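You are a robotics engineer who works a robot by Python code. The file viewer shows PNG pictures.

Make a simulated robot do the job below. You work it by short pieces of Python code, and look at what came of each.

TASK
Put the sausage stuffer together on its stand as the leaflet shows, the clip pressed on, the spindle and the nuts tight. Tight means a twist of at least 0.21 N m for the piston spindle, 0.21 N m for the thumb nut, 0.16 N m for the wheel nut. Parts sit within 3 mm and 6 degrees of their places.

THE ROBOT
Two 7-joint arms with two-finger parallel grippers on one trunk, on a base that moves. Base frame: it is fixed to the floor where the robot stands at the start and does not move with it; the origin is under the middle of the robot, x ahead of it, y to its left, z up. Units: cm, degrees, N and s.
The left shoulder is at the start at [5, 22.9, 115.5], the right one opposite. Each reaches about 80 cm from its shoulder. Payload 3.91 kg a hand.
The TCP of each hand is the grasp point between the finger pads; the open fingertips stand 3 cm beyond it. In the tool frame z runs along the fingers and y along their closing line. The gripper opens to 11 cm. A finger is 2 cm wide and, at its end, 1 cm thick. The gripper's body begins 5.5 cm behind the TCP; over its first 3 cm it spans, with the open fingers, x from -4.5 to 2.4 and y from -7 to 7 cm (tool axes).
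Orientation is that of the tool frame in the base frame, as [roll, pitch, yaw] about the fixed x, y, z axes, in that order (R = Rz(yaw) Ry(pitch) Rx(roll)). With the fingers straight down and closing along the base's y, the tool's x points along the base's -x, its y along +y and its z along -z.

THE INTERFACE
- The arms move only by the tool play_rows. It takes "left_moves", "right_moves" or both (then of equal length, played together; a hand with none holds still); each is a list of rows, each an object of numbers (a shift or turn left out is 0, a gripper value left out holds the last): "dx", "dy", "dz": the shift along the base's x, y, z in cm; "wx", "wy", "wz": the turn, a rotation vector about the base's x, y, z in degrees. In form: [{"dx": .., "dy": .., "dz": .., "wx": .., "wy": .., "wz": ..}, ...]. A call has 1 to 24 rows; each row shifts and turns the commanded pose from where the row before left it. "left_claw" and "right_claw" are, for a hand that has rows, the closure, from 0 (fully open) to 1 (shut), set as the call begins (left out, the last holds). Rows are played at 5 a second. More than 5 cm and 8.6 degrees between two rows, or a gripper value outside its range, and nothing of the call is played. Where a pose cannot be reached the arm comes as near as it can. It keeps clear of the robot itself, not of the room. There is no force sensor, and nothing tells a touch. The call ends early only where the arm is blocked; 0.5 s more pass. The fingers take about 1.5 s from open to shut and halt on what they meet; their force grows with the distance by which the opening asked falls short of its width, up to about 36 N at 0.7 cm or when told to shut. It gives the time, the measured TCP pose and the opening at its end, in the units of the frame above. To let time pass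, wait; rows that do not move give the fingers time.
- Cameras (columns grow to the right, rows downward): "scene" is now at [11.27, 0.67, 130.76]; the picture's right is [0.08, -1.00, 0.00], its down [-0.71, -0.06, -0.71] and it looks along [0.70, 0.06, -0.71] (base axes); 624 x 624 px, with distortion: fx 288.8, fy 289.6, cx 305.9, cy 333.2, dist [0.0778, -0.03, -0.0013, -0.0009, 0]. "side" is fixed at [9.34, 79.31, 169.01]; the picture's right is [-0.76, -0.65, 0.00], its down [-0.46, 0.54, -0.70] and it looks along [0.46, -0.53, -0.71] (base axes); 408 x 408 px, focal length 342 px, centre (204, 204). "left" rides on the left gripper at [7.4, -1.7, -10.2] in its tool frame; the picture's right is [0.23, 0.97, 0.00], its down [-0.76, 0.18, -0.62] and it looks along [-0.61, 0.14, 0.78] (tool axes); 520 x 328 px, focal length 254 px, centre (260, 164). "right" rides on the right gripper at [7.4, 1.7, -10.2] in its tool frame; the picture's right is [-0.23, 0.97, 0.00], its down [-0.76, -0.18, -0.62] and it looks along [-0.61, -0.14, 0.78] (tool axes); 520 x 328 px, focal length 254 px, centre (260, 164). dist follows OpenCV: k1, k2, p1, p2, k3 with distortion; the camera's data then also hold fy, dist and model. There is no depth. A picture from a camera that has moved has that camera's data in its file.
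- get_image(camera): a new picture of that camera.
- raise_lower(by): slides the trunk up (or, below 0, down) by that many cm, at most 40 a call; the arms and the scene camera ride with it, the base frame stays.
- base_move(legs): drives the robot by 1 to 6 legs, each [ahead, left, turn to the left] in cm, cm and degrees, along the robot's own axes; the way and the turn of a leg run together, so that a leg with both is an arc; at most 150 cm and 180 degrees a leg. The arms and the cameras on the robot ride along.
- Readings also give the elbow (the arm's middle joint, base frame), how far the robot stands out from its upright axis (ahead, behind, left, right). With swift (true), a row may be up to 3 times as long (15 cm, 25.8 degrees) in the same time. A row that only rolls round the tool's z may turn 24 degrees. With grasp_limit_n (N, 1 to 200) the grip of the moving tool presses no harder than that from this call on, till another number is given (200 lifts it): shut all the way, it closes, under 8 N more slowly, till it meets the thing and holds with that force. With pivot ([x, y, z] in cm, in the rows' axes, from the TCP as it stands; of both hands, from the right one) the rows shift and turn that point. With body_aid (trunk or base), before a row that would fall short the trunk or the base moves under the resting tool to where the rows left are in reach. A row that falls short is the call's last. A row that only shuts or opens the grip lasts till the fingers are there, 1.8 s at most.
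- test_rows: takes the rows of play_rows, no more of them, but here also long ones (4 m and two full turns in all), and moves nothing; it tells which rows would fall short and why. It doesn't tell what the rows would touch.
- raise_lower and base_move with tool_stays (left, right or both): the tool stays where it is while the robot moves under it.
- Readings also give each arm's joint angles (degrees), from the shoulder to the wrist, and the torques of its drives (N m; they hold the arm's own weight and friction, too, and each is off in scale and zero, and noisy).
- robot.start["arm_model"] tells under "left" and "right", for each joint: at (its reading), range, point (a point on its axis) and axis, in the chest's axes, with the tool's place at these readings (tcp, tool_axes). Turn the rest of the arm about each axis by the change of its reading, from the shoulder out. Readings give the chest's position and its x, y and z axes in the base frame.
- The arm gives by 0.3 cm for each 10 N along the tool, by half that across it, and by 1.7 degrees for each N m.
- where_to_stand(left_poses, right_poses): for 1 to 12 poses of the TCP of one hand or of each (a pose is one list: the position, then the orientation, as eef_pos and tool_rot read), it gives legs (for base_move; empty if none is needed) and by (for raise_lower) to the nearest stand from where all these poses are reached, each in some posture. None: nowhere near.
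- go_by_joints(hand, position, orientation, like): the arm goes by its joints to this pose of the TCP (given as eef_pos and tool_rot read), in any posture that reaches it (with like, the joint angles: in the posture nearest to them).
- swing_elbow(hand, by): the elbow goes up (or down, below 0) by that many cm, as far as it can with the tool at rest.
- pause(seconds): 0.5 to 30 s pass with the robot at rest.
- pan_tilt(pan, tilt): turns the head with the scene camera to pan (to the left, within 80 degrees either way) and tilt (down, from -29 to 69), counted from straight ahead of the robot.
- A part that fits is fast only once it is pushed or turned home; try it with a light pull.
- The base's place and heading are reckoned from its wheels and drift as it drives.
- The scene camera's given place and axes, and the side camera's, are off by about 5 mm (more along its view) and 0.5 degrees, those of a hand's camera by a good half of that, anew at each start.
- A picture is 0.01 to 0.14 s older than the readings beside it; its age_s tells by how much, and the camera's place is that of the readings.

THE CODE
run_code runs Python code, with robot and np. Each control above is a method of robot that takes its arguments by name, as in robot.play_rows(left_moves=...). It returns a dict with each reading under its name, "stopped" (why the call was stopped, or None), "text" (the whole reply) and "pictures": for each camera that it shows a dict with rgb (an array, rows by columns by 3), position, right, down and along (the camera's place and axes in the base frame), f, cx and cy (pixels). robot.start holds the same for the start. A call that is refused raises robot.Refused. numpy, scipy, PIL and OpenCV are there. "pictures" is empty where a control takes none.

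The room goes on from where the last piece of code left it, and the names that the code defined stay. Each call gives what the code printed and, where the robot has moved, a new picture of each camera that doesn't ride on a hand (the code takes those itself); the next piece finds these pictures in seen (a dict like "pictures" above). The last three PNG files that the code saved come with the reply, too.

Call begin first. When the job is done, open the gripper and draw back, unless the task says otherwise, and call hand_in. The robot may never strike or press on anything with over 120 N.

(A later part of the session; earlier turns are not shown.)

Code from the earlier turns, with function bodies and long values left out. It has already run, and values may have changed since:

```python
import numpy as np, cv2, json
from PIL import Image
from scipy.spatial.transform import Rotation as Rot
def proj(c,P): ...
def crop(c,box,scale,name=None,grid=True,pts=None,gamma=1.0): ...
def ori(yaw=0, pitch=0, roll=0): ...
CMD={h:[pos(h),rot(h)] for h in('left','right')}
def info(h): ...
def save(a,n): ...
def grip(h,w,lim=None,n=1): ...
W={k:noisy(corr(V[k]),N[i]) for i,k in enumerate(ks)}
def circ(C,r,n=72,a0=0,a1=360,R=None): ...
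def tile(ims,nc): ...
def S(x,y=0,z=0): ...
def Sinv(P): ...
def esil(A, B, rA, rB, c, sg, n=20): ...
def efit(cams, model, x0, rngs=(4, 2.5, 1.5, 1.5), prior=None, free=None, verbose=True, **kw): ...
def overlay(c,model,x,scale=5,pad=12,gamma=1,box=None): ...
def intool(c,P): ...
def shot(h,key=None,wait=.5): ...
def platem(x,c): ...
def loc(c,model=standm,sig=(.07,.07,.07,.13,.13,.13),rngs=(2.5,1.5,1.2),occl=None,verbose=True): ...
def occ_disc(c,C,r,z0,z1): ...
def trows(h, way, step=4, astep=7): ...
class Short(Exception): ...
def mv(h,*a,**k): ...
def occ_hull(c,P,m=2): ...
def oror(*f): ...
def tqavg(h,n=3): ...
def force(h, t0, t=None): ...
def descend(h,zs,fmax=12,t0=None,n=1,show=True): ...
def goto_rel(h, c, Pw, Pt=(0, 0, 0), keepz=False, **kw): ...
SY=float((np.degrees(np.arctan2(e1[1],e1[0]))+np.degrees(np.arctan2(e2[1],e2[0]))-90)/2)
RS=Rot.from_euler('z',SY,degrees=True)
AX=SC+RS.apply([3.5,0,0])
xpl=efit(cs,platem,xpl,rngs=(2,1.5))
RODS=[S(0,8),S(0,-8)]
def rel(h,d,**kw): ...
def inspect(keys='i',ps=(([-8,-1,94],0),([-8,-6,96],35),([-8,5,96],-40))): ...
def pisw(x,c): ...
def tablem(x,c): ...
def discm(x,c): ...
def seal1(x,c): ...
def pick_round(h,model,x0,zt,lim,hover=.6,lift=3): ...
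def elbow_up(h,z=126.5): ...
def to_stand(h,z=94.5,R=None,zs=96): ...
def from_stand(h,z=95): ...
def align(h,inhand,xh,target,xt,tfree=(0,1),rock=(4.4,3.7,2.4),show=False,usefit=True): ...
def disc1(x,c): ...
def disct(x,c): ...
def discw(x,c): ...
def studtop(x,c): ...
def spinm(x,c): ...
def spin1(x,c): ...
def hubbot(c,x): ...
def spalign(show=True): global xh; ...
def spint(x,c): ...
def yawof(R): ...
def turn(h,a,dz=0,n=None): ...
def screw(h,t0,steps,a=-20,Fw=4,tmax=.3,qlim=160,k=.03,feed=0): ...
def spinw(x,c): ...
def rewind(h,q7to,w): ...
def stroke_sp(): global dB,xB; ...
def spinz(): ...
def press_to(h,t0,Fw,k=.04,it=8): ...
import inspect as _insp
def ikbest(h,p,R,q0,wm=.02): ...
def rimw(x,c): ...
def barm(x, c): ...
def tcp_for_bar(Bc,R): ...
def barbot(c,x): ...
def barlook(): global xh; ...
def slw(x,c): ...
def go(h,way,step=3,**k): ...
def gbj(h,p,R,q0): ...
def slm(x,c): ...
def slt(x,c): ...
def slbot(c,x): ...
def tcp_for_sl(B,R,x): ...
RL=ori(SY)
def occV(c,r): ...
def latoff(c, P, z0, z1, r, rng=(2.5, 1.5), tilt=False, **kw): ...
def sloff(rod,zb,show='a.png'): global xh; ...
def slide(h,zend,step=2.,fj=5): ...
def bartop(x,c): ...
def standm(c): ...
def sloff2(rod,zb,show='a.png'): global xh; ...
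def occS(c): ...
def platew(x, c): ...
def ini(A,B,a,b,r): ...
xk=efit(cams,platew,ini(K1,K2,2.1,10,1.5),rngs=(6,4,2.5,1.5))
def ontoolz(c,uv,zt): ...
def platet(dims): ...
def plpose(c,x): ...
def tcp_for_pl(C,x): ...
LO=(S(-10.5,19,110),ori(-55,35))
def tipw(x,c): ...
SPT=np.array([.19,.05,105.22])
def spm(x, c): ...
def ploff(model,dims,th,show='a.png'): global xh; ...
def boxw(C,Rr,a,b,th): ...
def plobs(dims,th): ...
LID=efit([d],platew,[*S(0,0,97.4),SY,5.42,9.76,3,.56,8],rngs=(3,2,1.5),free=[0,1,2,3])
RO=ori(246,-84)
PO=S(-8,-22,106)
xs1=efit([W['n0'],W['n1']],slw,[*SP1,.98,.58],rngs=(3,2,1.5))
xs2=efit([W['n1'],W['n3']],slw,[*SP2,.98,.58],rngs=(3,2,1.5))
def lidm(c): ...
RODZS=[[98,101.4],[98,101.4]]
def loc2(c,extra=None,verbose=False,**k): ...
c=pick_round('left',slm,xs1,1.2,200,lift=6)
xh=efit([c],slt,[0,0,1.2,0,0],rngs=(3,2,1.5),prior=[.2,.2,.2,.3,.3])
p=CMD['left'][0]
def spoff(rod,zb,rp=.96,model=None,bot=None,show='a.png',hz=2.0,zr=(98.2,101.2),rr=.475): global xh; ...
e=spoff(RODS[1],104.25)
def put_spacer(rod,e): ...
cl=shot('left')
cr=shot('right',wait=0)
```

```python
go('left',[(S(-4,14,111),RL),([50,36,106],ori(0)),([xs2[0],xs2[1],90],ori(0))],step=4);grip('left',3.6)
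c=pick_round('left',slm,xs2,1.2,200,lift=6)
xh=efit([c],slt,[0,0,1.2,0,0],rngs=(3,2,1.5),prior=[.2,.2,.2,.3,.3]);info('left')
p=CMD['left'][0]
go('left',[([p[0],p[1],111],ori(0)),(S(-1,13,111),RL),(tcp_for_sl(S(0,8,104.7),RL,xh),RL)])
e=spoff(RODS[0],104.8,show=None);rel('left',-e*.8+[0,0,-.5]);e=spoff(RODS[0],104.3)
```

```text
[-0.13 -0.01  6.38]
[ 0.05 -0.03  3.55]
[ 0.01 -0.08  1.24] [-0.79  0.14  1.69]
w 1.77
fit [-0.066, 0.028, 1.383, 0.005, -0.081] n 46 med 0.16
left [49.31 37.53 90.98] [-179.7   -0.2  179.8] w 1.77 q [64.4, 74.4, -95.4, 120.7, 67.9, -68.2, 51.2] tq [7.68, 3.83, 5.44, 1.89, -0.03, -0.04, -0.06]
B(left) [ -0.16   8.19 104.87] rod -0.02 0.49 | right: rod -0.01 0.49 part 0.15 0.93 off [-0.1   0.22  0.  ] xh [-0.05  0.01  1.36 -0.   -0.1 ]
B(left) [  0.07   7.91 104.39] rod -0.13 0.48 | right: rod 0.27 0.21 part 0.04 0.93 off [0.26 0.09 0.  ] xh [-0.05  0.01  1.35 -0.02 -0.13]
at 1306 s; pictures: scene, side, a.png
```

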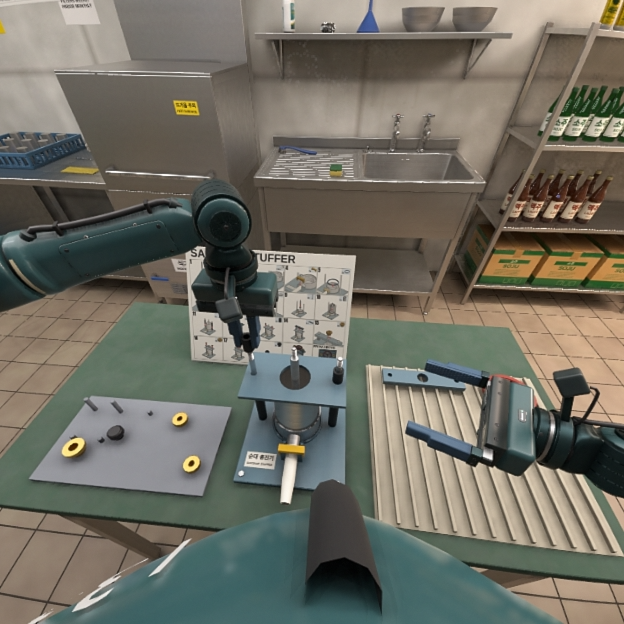

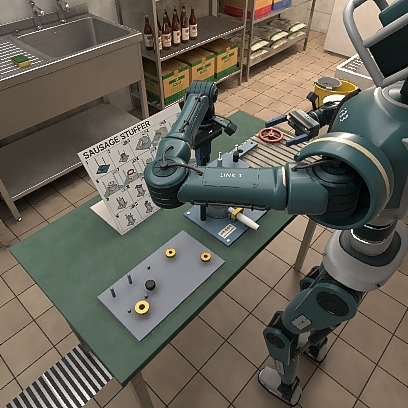

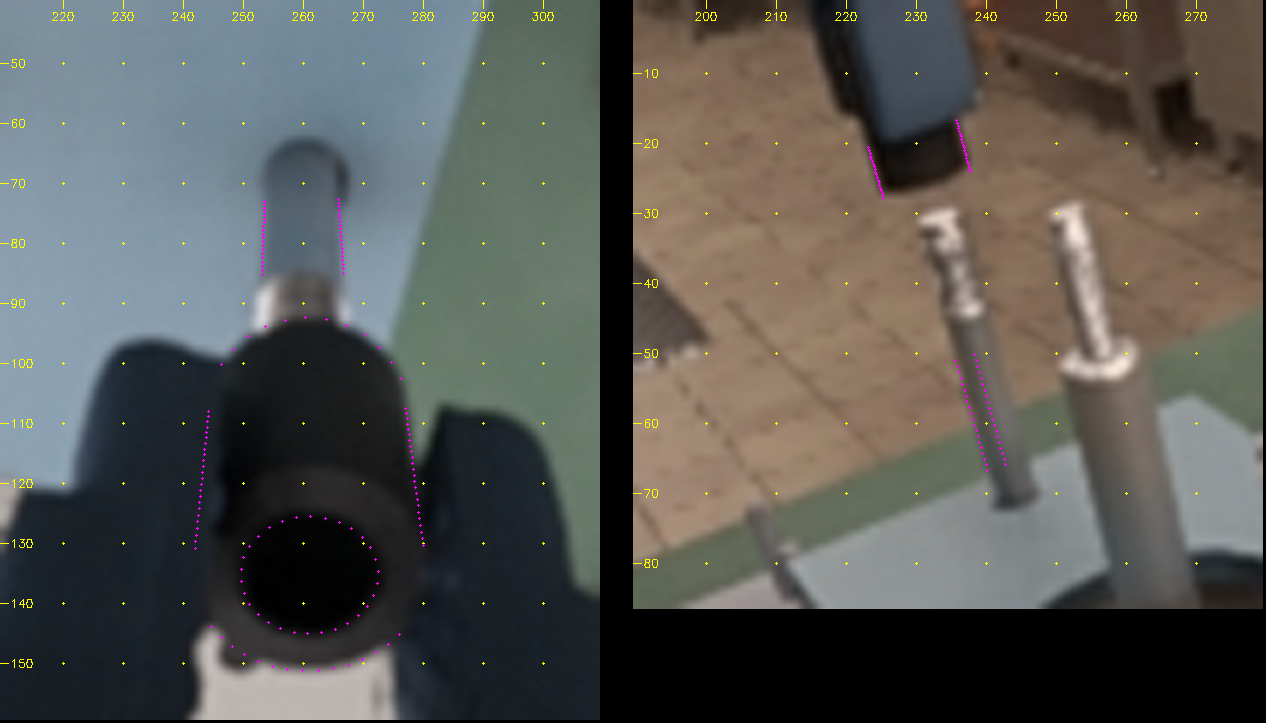

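```python
src=_insp.getsource(spoff).replace("a2,r2,n2,m2=latoff(cr,rod,*zr,rr,rng=(4,2.5,1.5),thr=3)","a2,r2,n2,m2=latoff(cr,rod,*zr,rr,rng=(1.8,1.3),thr=3)").replace("    o1=(B-rod)","    if abs(r1-rr)>.08 or abs(r2-rr)>.08 or abs(rb-rp)>.1: print('BAD FIT',r1,r2,rb);raise Short('fit')\n    o1=(B-rod)")
exec(src)
e=spoff(RODS[0],104.3,show=None)
put_spacer(RODS[0],e)
cl=shot('left');cr=shot('right',wait=0)
save(tile([crop(cl,(120,0,340,200),4),crop(cr,(210,10,340,140),6)],2),'b.png')
```

```text
B(left) [  0.09   7.93 104.39] rod -0.12 0.48 | right: rod 0.03 0.49 part 0.06 0.93 off [-0.03  0.02  0.  ] xh [-0.05  0.02  1.36 -0.02 -0.16]
B(left) [  0.02   7.95 104.29] rod -0.07 0.49 | right: rod 0.02 0.49 part 0.06 0.92 off [-0.04  0.01  0.  ] xh [-0.04 -0.    1.35 -0.05 -0.19]
cmd [  0.04   7.78 108.31] meas [ -0.03   7.77 108.46] F [-0.2  0.2  0.5]
cmd [  0.04   7.78 108.11] meas [ -0.06   7.84 108.24] F [0.  0.2 0.2]
cmd [  0.04   7.78 107.91] meas [ -0.11   7.83 108.14] F [-0.1  0.3  0.7]
cmd [  0.04   7.78 107.71] meas [ -0.13   7.88 107.86] F [-0.5  0.2  1.4]
cmd [  0.04   7.78 107.31] meas [  0.07   7.86 107.48] F [-0.   0.1  0.8]
cmd [  0.04   7.78 106.91] meas [ -0.13   7.74 107.11] F [ 0.3  0.4 -0.1]
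cmd [  0.04   7.78 106.41] meas [ -0.11   7.87 106.54] F [1.9 0.6 1.4]
cmd [  0.04   7.78 105.91] meas [ -0.01   7.85 106.12] F [1.1 1.7 0.8]
cmd [  0.04   7.78 105.41] meas [ -0.02   7.81 105.64] F [2.2 1.9 1. ]
cmd [  0.04   7.78 104.41] meas [ -0.11   7.71 104.64] F [2.5 3.2 1.8]
cmd [  0.04   7.78 103.41] meas [ -0.05   8.01 103.58] F [2.5 3.6 2.2]
cmd [  0.04   7.78 102.41] meas [ -0.07   7.85 102.6 ] F [2.5 3.2 1.2]
cmd [  0.04   7.78 102.26] meas [ -0.11   7.92 102.39] F [ 0.  -1.2  0.7]
cmd [  0.04   7.78 102.11] meas [ -0.05   7.91 102.36] F [-1.6 -2.3 -0.6]
cmd [  0.04   7.78 101.96] meas [ -0.12   7.76 102.19] F [-2.1 -2.4 -0.6]
cmd [  0.04   7.78 101.81] meas [  0.05   7.83 101.94] F [-2.5 -2.3  0.2]
cmd [  0.04   7.78 101.66] meas [  0.02   7.92 101.86] F [-0.4 -2.3  0.1]
cmd [  0.04   7.78 101.51] meas [ -0.12   7.92 101.88] F [ 0.8 -2.3  0.4]
cmd [  0.04   7.78 101.36] meas [ -0.12   7.93 101.88] F [-1.7 -1.5  3.6]
True
bottom [ 0.03  7.94 97.44]
2.99
at 1323 s; pictures: scene, side, b.png
```

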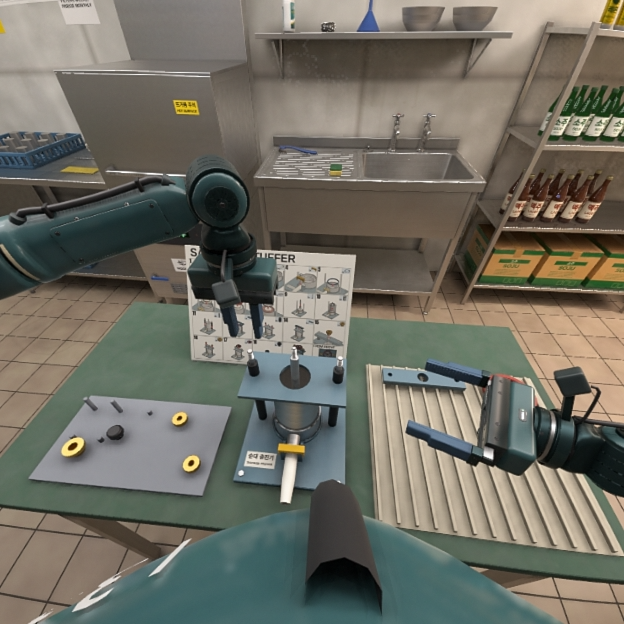

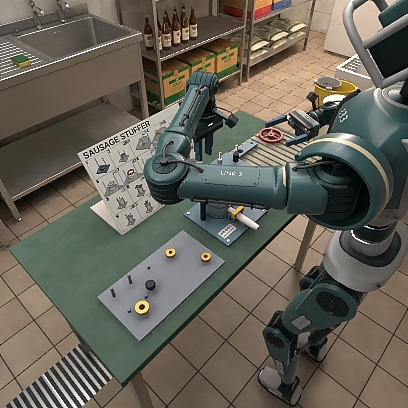

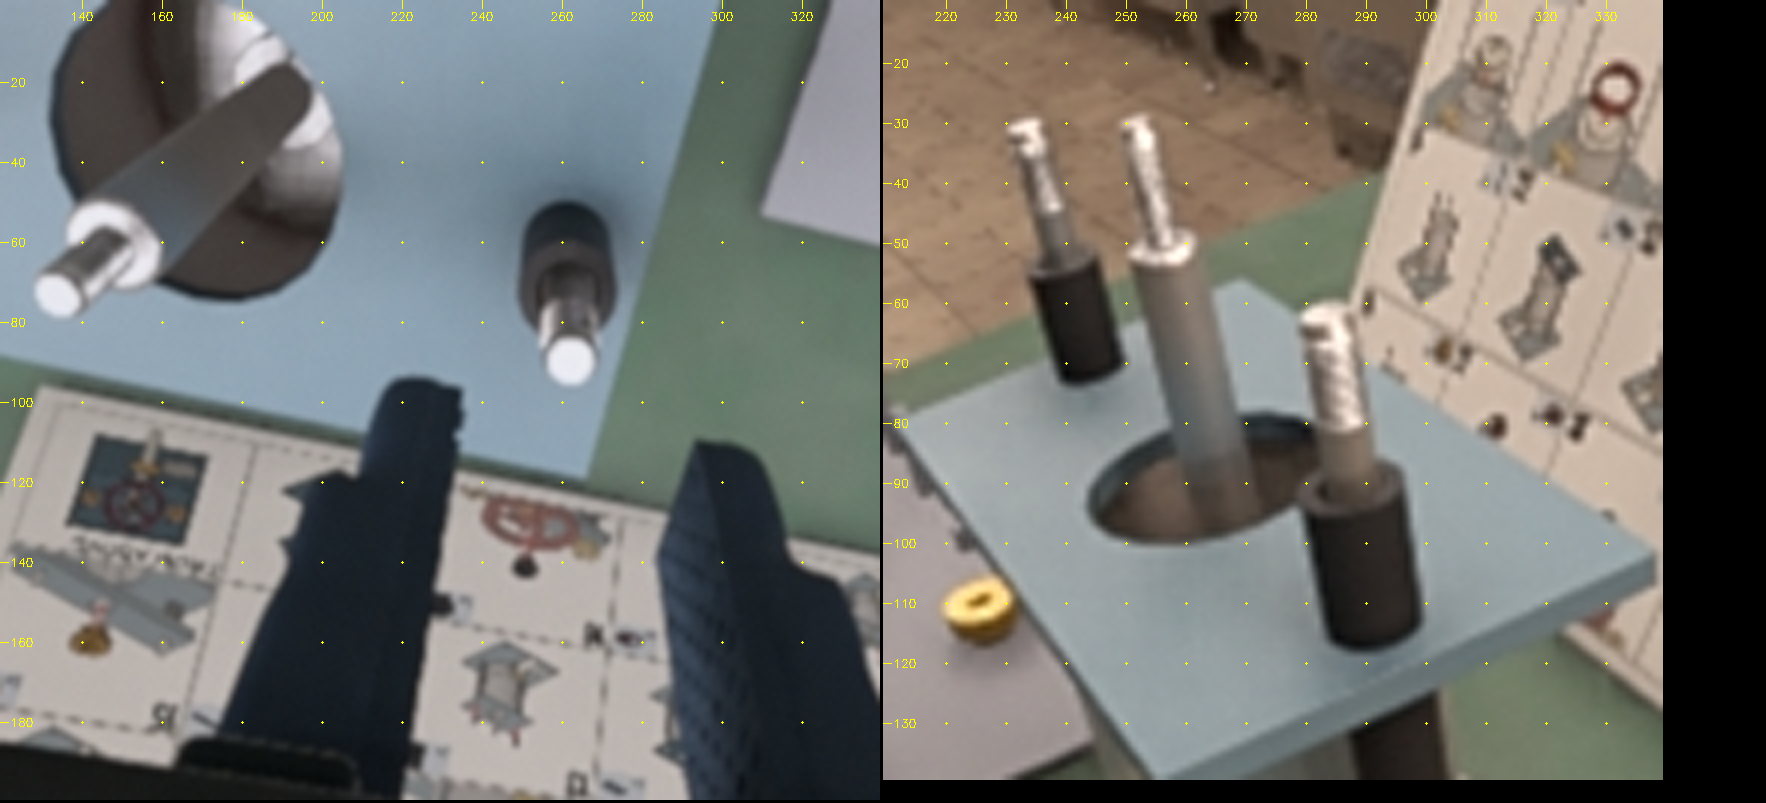

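```python
go('left',[(S(-8,22,112),ori(-25,10)),LO]);grip('left',11)
RP=ori(270+xk[3])
way=[(S(-2,-26,106),ori(255,-50)),([xk[0]-2,xk[1],98],ori(265,-10)),([xk[0],xk[1],88],RP)]
print(trows('right',way+[([xk[0],xk[1],84.3],RP)]))
go('right',way);grip('right',6);info('right')
c=shot('right');xk2=efit([c],platew,[*xk[:2],82.5,xk[3],2.1,9.74,1.35,.56,8],rngs=(4,2.5,1.5),free=[0,1,2,3,4,6]);print(intool(c,xk2[:3]))
save(overlay(c,platew,xk2,3,box=(100,0,420,240)),'a.png')
```

```text
every row is in reach
right [ 74.1  -19.34  87.9 ] [180.    0.1  87.8] w 6.02 q [64.6, 27.0, -78.4, 51.7, -107.8, 75.9, -63.5] tq [21.61, 1.4, 3.09, 1.68, 0.07, 0.05, 0.0]
fit [74.286, -19.432, 82.628, -2.153, 2.058, 9.74, 1.35, 0.56, 8.0] n 122 med 0.14
[-0.12  0.19  5.28]
at 1334 s; pictures: scene, side, a.png
```

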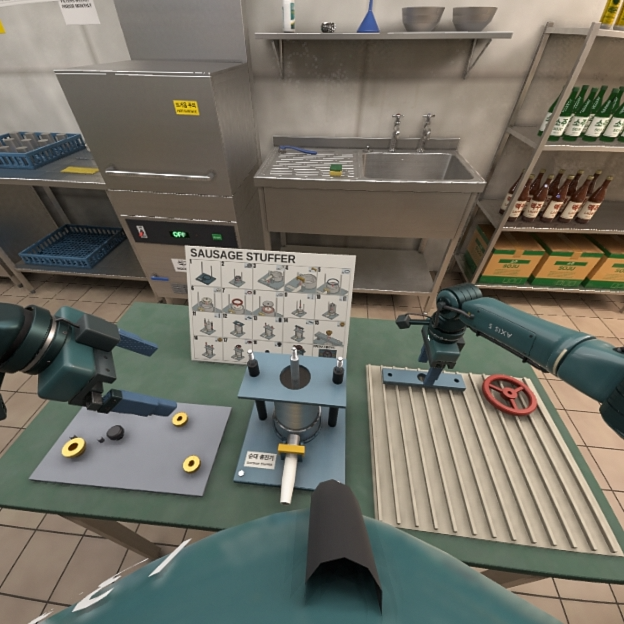

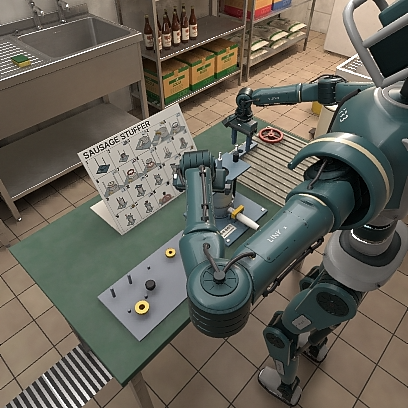

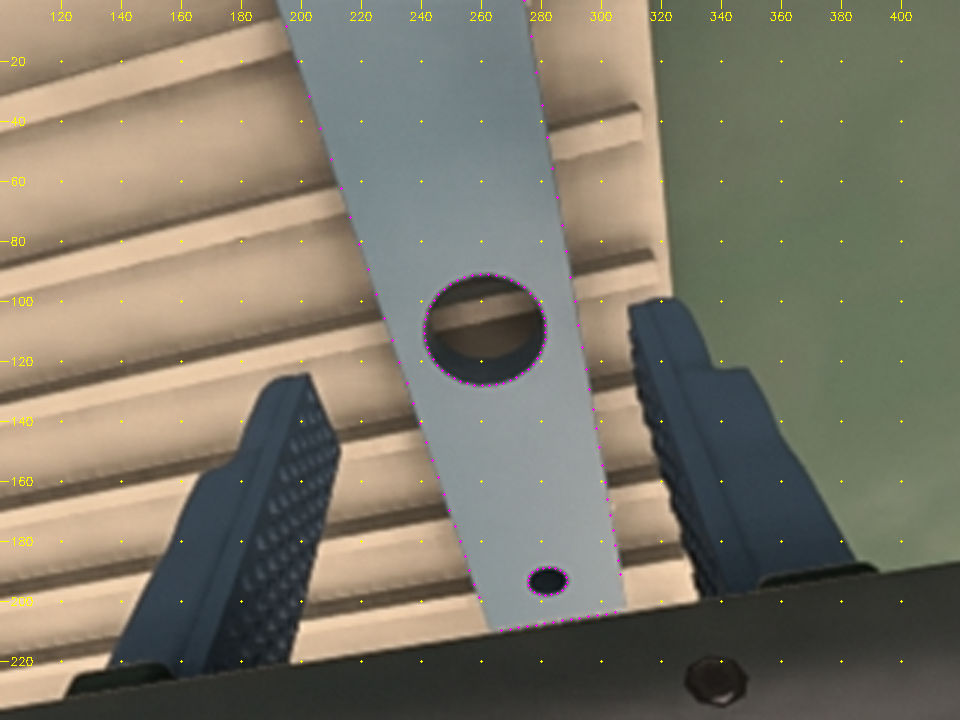

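```python
goto_rel('right',c,xk2[:3],(0,0,2.6),step=1);c=shot('right');xk2=efit([c],platew,xk2,rngs=(3,2,1.5),free=[0,1,2,3]);print(intool(c,xk2[:3]));t0=tqavg('right',2)
goto_rel('right',c,xk2[:3],(0,0,1.9),step=.3);c=shot('right');xk2=efit([c],platew,xk2,rngs=(3,2,1.5),free=[0,1,2,3]);print(intool(c,xk2[:3]),force('right',t0))
print(grip('right',4.6,n=2),grip('right',0,lim=200,n=4))
bart=platet((2.06,9.74,1.35,.56))
rel('right',[0,0,2.5],step=.7);c=shot('right');xh=efit([c],bart,[0,0,1.9,0,0,0],rngs=(3,2,1.5),prior=[.3,.3,.2,.3,.3,.5]);info('right')
save(overlay(c,bart,xh,3,box=(100,0,420,240)),'a.png')
```

```text
fit [74.262, -19.453, 82.702, -2.035, 2.058, 9.74, 1.35, 0.56, 8.0] n 97 med 0.15
[ 0.06 -0.09  2.86]
fit [74.384, -19.44, 82.595, -2.036, 2.058, 9.74, 1.35, 0.56, 8.0] n 93 med 0.15
[ 0.06 -0.01  1.82] [ 0.02  0.45 -0.7 ]
4.62 4.16
fit [0.141, 0.041, 1.703, 0.028, 0.062, 0.06] n 98 med 0.14
right [ 74.32 -19.55  86.92] [-179.9    0.1   87.8] w 4.16 q [64.1, 25.9, -78.6, 49.0, -107.6, 74.7, -65.0] tq [23.63, 1.38, 3.58, 1.95, 0.05, -0.05, 0.05]
at 1342 s; pictures: scene, side, a.png
```

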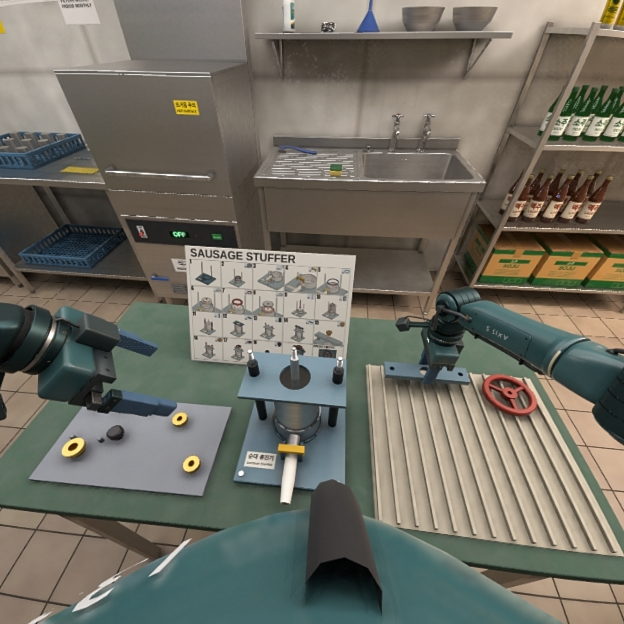

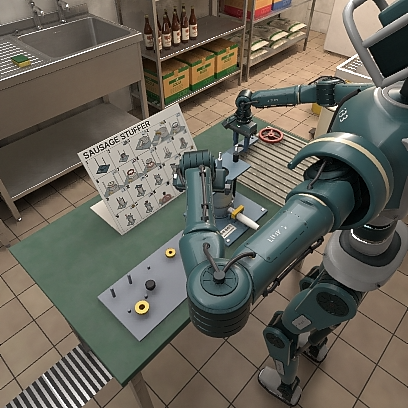

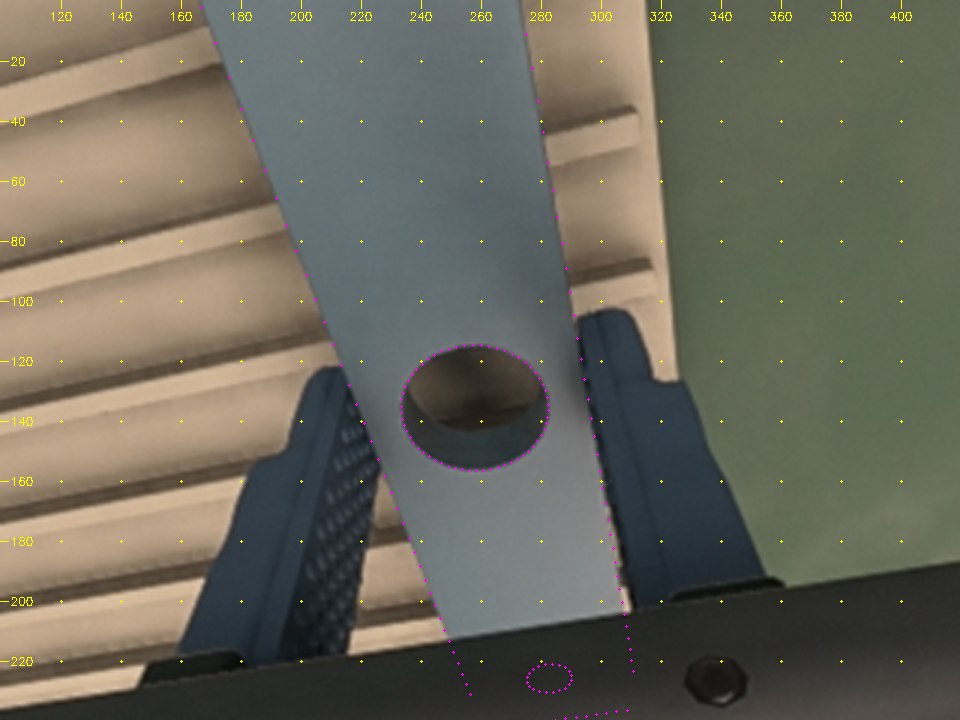

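```python
bart=platet((2.08,9.74,1.362,.56))
xh=efit([c],bart,[0,0,1.87,0,0,0],rngs=(3,2,1.5),free=[0,1,5])
p,RP=tcp_for_pl(S(0,0,108.5),xh);q=CMD['right'][0]
go('right',[([q[0]-4,q[1],100],RP),([q[0]-10,q[1],p[2]],RP),(p,RP)],step=2.5)
c=shot('right');xs=efit([c],spm,S(*SPT),rngs=(4,3,2,1.5),free=[0,1],verbose=False);print(Sinv(xs),Sinv(plpose(c,xh)[0]))
rel('right',[0,0,-2.9],step=.8)
def baroff(show='a.png'):
    global xh
    c=shot('right');xh=efit([c],bart,xh,rngs=(2,1.5),verbose=False,free=[0,1,5]);C,Rr=plpose(c,xh)
    xs=efit([c],spm,S(*SPT),rngs=(4,3,2,1.5),free=[0,1],verbose=False);e1=RS.inv().apply(C-xs)+SPT
    print('right cam: top centre',np.round(e1,2),'rot',np.round((RS.inv()*Rr).as_rotvec(degrees=True),2),'spindle seen',Sinv(xs),'xh',np.round(xh,2))
    cl=shot('left',wait=0);dl=loc(cl,model=lambda c:platew(LID,c)[:5],occl=occ_hull(cl,boxw(C,Rr,2.2,9.8,1.3)),verbose=False,sig=(.07,.07,.07,.05,.05,.05))
    x0=np.r_[S(*e1),(RS.inv()*Rr).as_euler('xyz',degrees=True)]
    a=[latoff(cl,r,101.9,103.5,.46,rng=(2,1.5)) for r in RODS];print('rods',[(round(v[0],2),round(v[1],2)) for v in a],'n',np.round(dl['n'],2))
    if show: save(tile([crop(c,(190,70,330,190),6,pts=proj(c,np.vstack([circ(xs,.32,16),circ(C,1.36,40)]))),overlay(dl,lambda x,c:baro(x,c)+platew(LID,c)[:5],x0,6,box=(135,70,305,190))],2),show)
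    return e1,dl,x0
baro=plobs((2.1,9.76,1.36,.56),1.3)
e1,dl,x0=baroff()
```

```text
fit [0.04, 0.015, 1.87, 0.0, 0.0, 0.149] n 93 med 0.15
[  0.37  -0.24 105.22] [ -0.07  -0.02 108.58]
right cam: top centre [  0.    -0.   105.77] rot [ 0.35  0.03 -0.3 ] spindle seen [  0.12   0.01 105.22] xh [0.05 0.02 1.87 0.   0.   0.23]
rods [(np.float64(-0.05), np.float64(0.46)), (np.float64(0.05), np.float64(0.48))] n [-0.03  0.09 -0.22  0.02  0.   -0.01]
at 1350 s; pictures: scene, side
```

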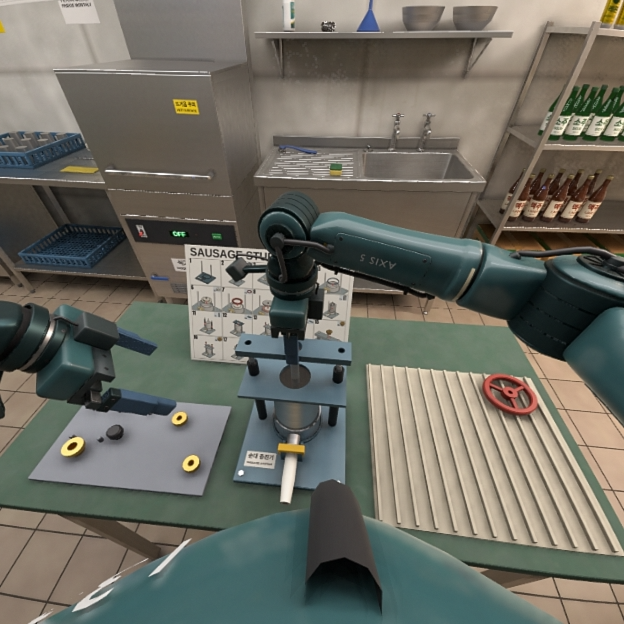

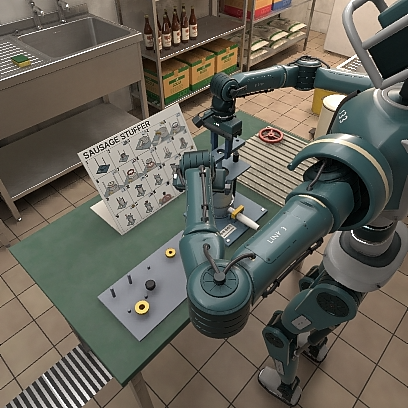

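```python
e1,dl,x0=baroff('c.png')
```

```text
right cam: top centre [  0.    -0.01 105.77] rot [ 0.35  0.03 -0.32] spindle seen [  0.12   0.02 105.22] xh [0.04 0.02 1.87 0.   0.   0.25]
rods [(np.float64(-0.05), np.float64(0.46)), (np.float64(0.08), np.float64(0.5))] n [-0.03  0.09 -0.22  0.02  0.   -0.01]
at 1351 s; pictures: scene, side
```

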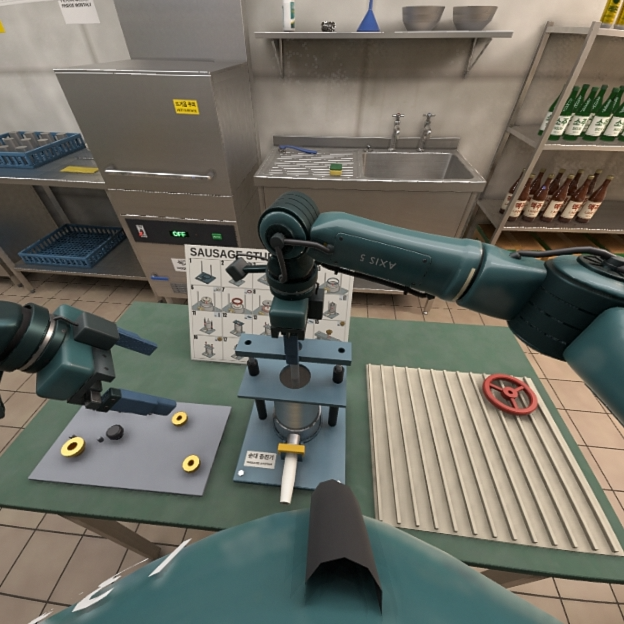

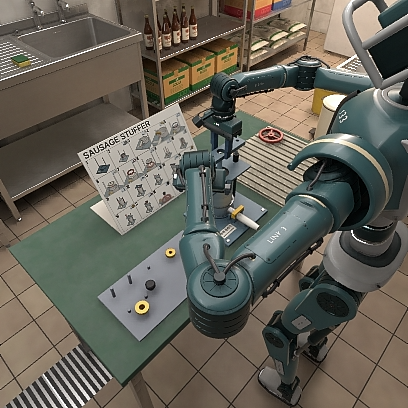

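```python
def save(a,n):
    s=1990/max(a.shape[:2])
    if s<1: a=cv2.resize(a,None,fx=s,fy=s,interpolation=cv2.INTER_AREA)
    Image.fromarray(a).save(n)
e1,dl,x0=baroff('c.png')
```

```text
right cam: top centre [  0.    -0.01 105.78] rot [ 0.35  0.03 -0.33] spindle seen [  0.12   0.02 105.22] xh [0.04 0.02 1.87 0.   0.   0.25]
rods [(np.float64(-0.05), np.float64(0.46)), (np.float64(0.06), np.float64(0.48))] n [-0.03  0.09 -0.22  0.02  0.   -0.01]
at 1351 s; pictures: scene, side, c.png
```

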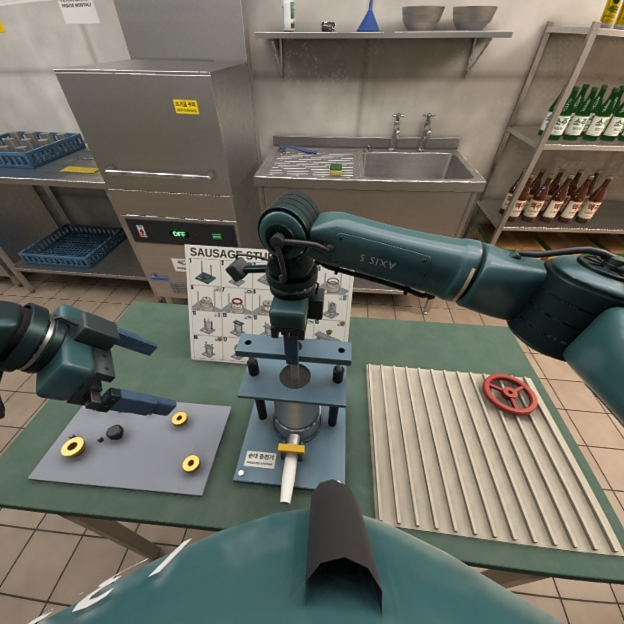

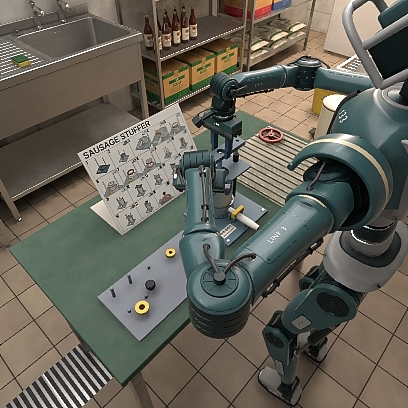

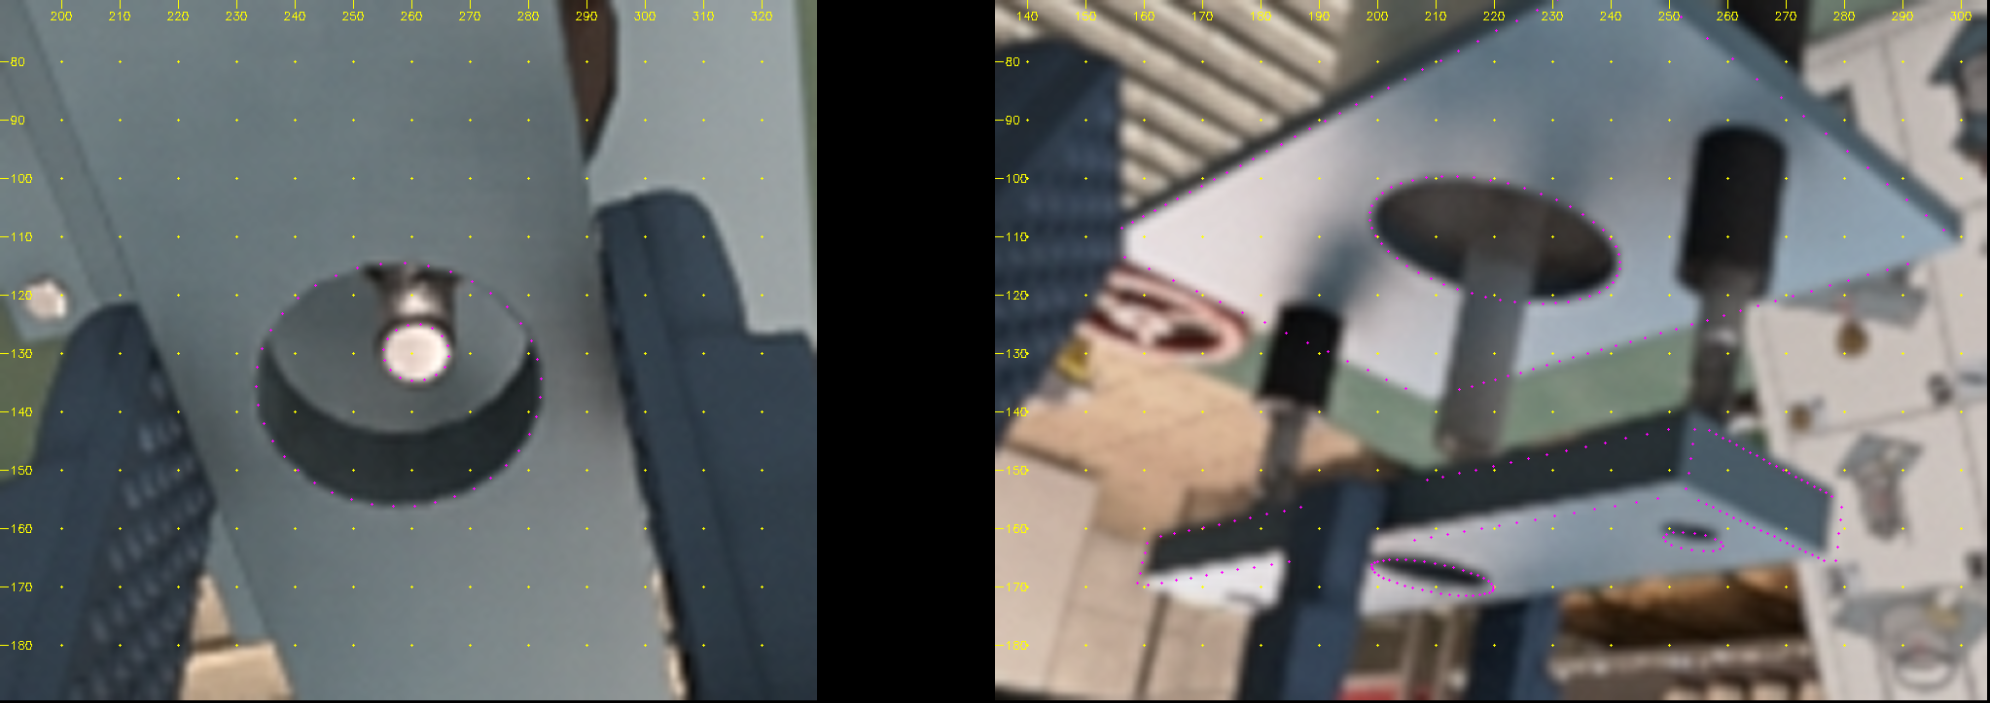

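```python
xf=efit([dl],baro,x0+[0,0,-.15,0,0,0],rngs=(2,1.5),free=[1,2,3]);print(Sinv(xf[:3]),xf[3:])
print([np.round(latoff(dl,r,101.0,102.5,.46,rng=(2,1.5))[:2],2) for r in RODS])
mv('right',CMD['right'][0]+RS.apply([0,.04,-.2]),Rot.from_euler('z',.2,degrees=True)*CMD['right'][1]);t0=tqavg('right',2)
hit=descend('right',[-.15]*6+[-.25]*2,fmax=4,t0=t0);print(hit)
e1,dl,x0=baroff('a.png')
```

```text
fit [61.168, 10.802, 105.525, 0.189, 0.029, -0.327] n 152 med 0.16
[  0.01  -0.25 105.53] [ 0.19  0.03 -0.33]
[array([-0.01,  0.48]), array([0.01, 0.45])]
cmd [ -0.02   0.   107.12] meas [ -0.08  -0.16 107.18] F [-0.4 -0.6  0.9]
cmd [ -0.02   0.   106.97] meas [  0.01  -0.12 107.03] F [-0.5 -0.3  0.8]
cmd [ -0.02   0.   106.82] meas [ -0.    -0.09 106.84] F [-0.7 -0.8  1.6]
cmd [ -0.02   0.   106.67] meas [ -0.02  -0.19 106.65] F [-1.  -0.7  1.3]
cmd [ -0.02   0.   106.52] meas [ -0.07  -0.15 106.53] F [-0.3 -0.3  0.6]
cmd [ -0.02   0.   106.37] meas [ -0.11  -0.33 106.36] F [-0.2 -0.4  0.3]
cmd [ -0.02   0.   106.12] meas [ -0.1   -0.02 106.28] F [-0.5 -0.3  0.9]
cmd [ -0.02   0.   105.87] meas [ -0.    -0.06 105.92] F [-0.4 -0.5  0.7]
False
right cam: top centre [  0.02   0.04 104.08] rot [ 0.34  0.04 -0.27] spindle seen [  0.13   0.01 105.22] xh [0.04 0.02 1.87 0.   0.   0.21]
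rods [(np.float64(0.09), np.float64(0.53)), (np.float64(0.25), np.float64(0.49))] n [-0.05  0.11 -0.2   0.02  0.   -0.01]
at 1358 s; pictures: scene, side, a.png
```

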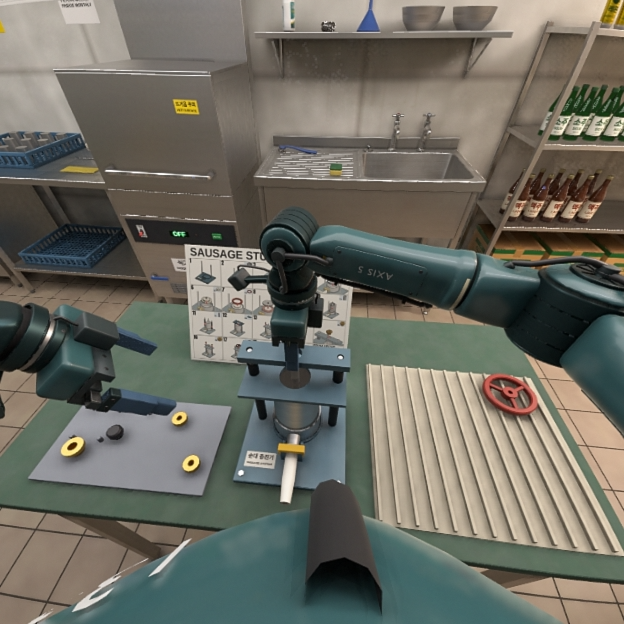

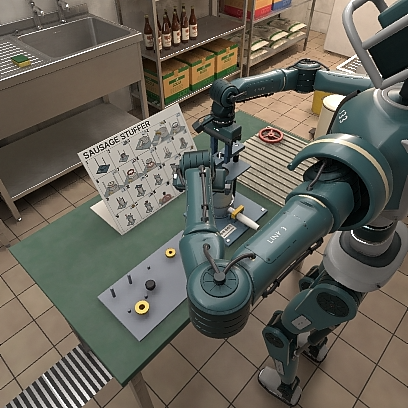

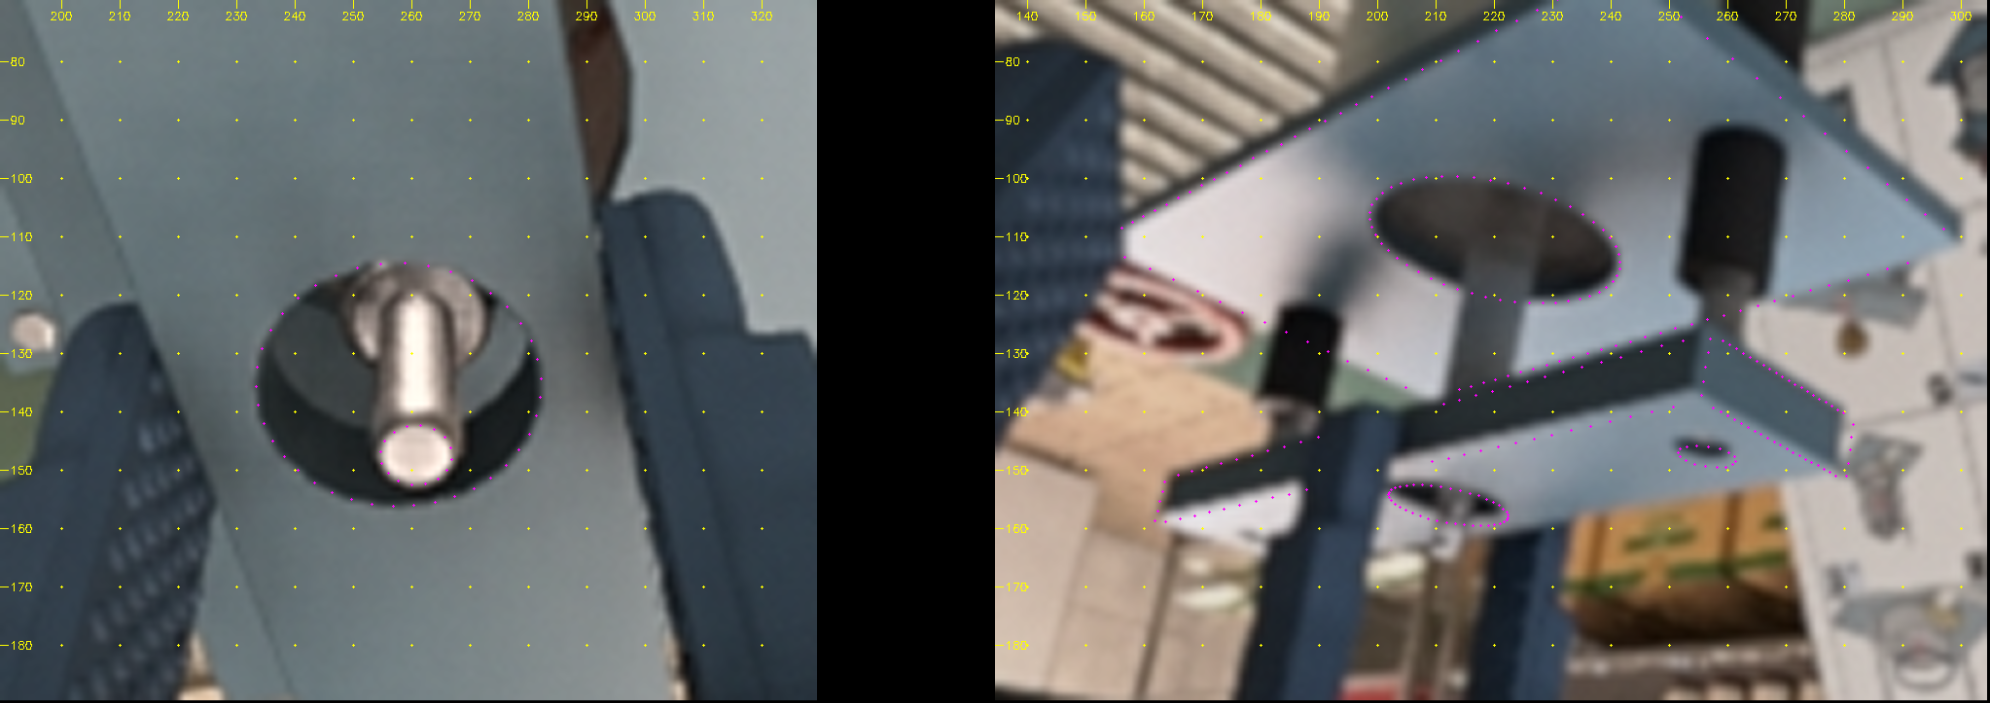

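```python
hit=descend('right',[-.3]*6+[-.15]*7,fmax=5,t0=t0);print(hit)
c=shot('right');xh=efit([c],bart,xh,rngs=(2,1.5),free=[0,1,5]);C,Rr=plpose(c,xh);print(Sinv(C))
if hit and C[2]<102.0:
    rel('right',[0,0,.2]);print(grip('right',6,n=3))
    p=CMD['right'][0];go('right',[([p[0],p[1],110],RP)],step=2.5);grip('right',11)
c=shot('right','k5');cl=shot('left',wait=0)
save(tile([crop(c,(100,0,420,230),3),crop(cl,(135,60,305,180),5.6)],2),'b.png')
```

```text
cmd [ -0.02   0.   105.57] meas [  0.    -0.03 105.59] F [-0.3 -0.7  0.5]
cmd [ -0.02   0.   105.27] meas [  0.01  -0.14 105.39] F [-0.3 -0.6  0.6]
cmd [ -0.02   0.   104.97] meas [  0.01  -0.07 104.93] F [-0.4 -0.5  0.7]
cmd [ -0.02   0.   104.67] meas [ -0.08   0.01 104.66] F [-0.5 -1.1  1.7]
cmd [ -0.02   0.   104.37] meas [ -0.09  -0.01 104.37] F [ 2.8 -0.3  0.9]
cmd [ -0.02   0.   104.07] meas [ -0.11  -0.12 104.14] F [ 0.1 -0.5  1.2]
cmd [ -0.02   0.   103.92] meas [ -0.09  -0.03 103.87] F [-0.3 -0.4  1.1]
cmd [ -0.02   0.   103.77] meas [ -0.15  -0.12 103.82] F [3.6 0.4 1.5]
cmd [ -0.02   0.   103.62] meas [ -0.15  -0.11 103.78] F [ 1.2 -1.1  4.5]
cmd [ -0.02   0.   103.47] meas [ -0.15  -0.13 103.78] F [3.6 1.4 7.3]
True
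fit [0.041, 0.022, 1.87, 0.0, 0.0, -0.046] n 88 med 0.14
[ -0.1   -0.03 101.96]
5.94
at 1367 s; pictures: scene, side, b.png
```

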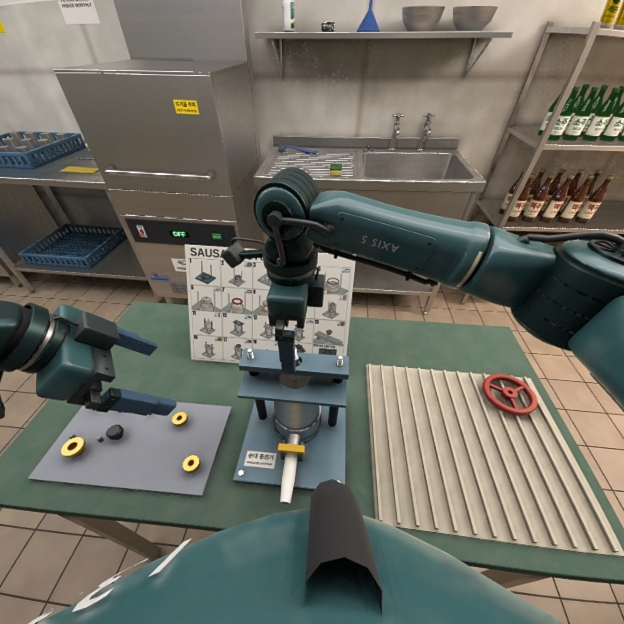

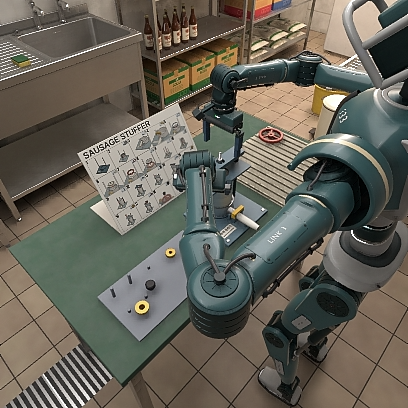

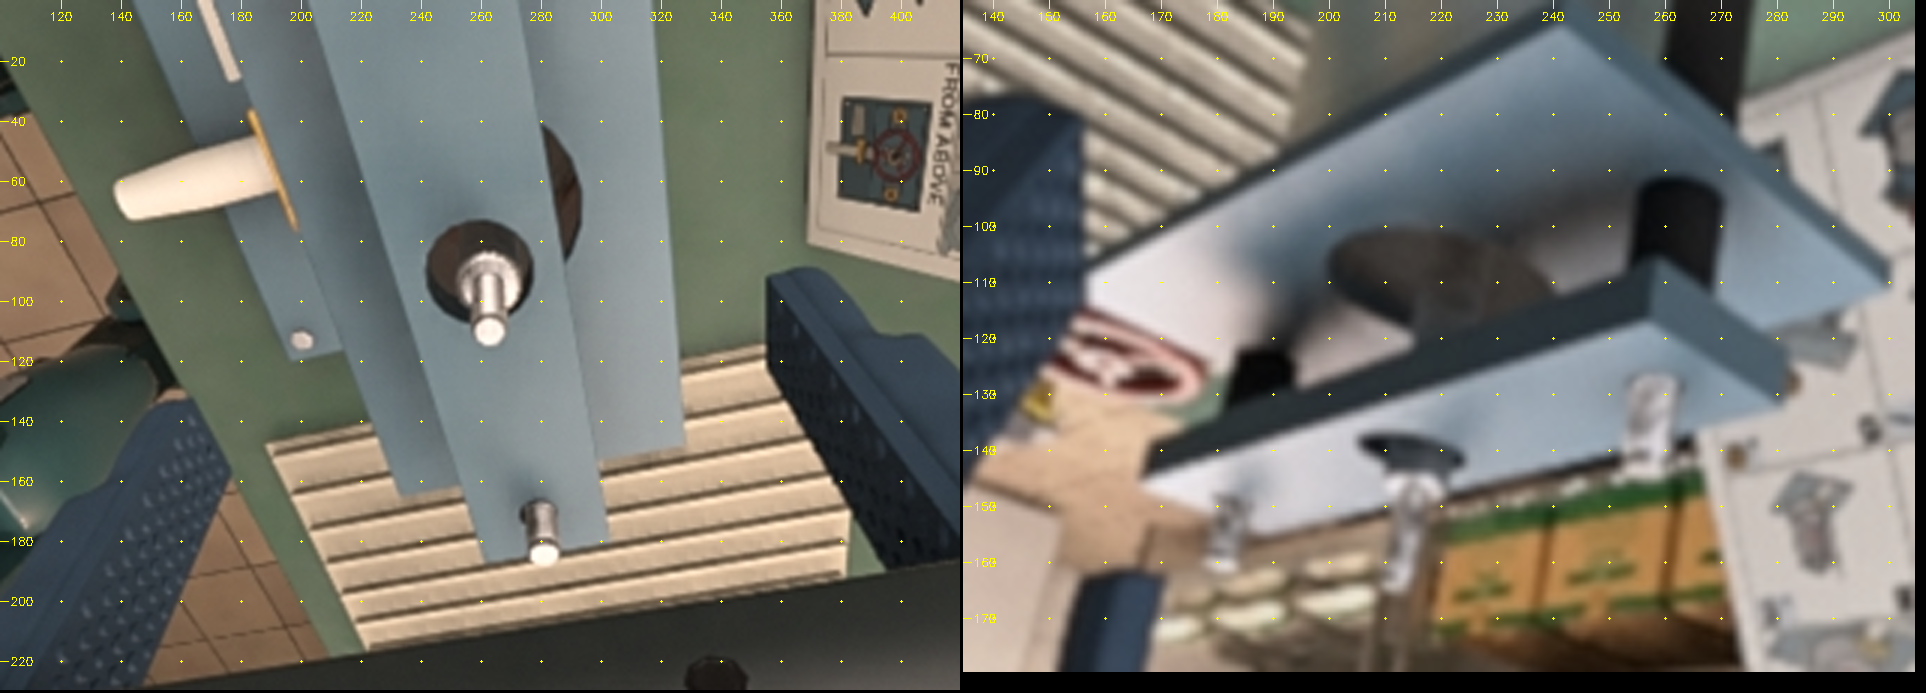

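```python
d=loc(W['k5'],model=lambda c:platew(LID,c)[:4]+platem(xpl,c),occl=occ_hull(W['k5'],boxw(S(0,0,101.8),RS,2.2,9.8,1.3)),sig=(.07,.07,.07,.05,.05,.05))
BAR=efit([d],platew,[*S(0,0,101.8),SY,2.09,9.76,1.36,.56,8],rngs=(3,2,1.5),free=[0,1,2,3]);print(Sinv(BAR[:3]),BAR[3]-SY)
print(Sinv(efit([d],spm,S(*SPT),rngs=(4,3,2,1.5),free=[0,1])))
go('right',[(S(-2,-22,111),ori(262,-20)),(PO,RO)])
go('left',[(S(-10,28,108),ori(-25,15)),([52,44,98],ori(-30,15)),([51,52,92],ori(-90,15))]);info('left')
print(trows('left',[([54,64,90],ori(-90,35))]))
go('left',[([53.5,62,89],ori(-90,30))]);shot('left','q0');info('left')
go('left',[([54,50,92],ori(-90,25)),([55,45,89],ori(-90,30))]);shot('left','q1')
print(list(W.keys()))
save(tile([crop(W[k],(120,20,400,200),3.5) for k in('q0','q1')],2),'a.png')
```

```text
loc [ 0.02  0.02 -0.01  0.01  0.03 -0.03] n 85 scr 0 tcp [ -0.2    0.01 110.1 ]
fit [61.079, 11.137, 101.935, -2.334, 2.09, 9.76, 1.36, 0.56, 8.0] n 130 med 0.15
[ -0.09   0.08 101.94] -0.09301380235455836
fit [61.311, 11.145, 105.22] n 24 med 0.17
[  0.14   0.09 105.22]
left [50.81 52.1  92.12] [-179.9   15.1   90. ] w 11.0 q [47.7, 87.4, -75.7, 96.0, 102.0, -60.9, -88.2] tq [6.52, 8.03, 6.13, 0.76, 0.09, -0.09, -0.01]
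every row is in reach
left [53.3  62.15 89.14] [180.   29.6  89.9] w 11.0 q [46.1, 71.8, -72.4, 48.4, 123.9, -78.9, -125.8] tq [8.39, 10.05, 4.46, -0.31, 0.27, -0.27, 0.02]
['l1', 'l2', 'l3', 'l4', 'ly0', 'ly1', 'ly2', 'ly3', 'ly4', 'ly5', 'ly6', 'ly7', 's1', 's2', 's3', 's4', 's5', 'sy0', 'sy1', 'sy2', 'sy3', 'sy4', 'sy5', 'sy6', 'sy7', 'm1', 'm2', 'm3', 'f11', 'f4', 'f0', 'g11', 'g4', 'p1', 'p2', 'p3', 'p4', 'p5', 'p6', 'p7', 'p8', 'p9', 'p10', 'p11', 'k1', 'k2', 'k3', 'k4', 'n1', 'n2', 'n3', 'n4', 'n5', 'n6', 'n7', 'n10', 'n11', 'n12', 'n13', 'n14', 'v1', 'v2', 'c1', 'c2', 'c3', 'sc0', 'p12', 'c4', 'c5', 'c6', 'c7', 'o1', 'o2', 'o3', 'pi1', 'pi2', 'pi3', 'pa0', 'pa1', 'pa2', 'q1', 'q2', 'q3', 'q4', 'sealdone', 'pb0', 'pb1', 'pb2', 'sp1', 'sp2', 'sp3', 'l0', 'b0', 'b1', 'b2', 'bg0', 'bg1', 'b3', 'b4', 'b5', 's0', 'm0', 'p0', 'lo0', 'lo1', 'n0', 'k5', 'q0']
at 1381 s; pictures: scene, side, a.png
```

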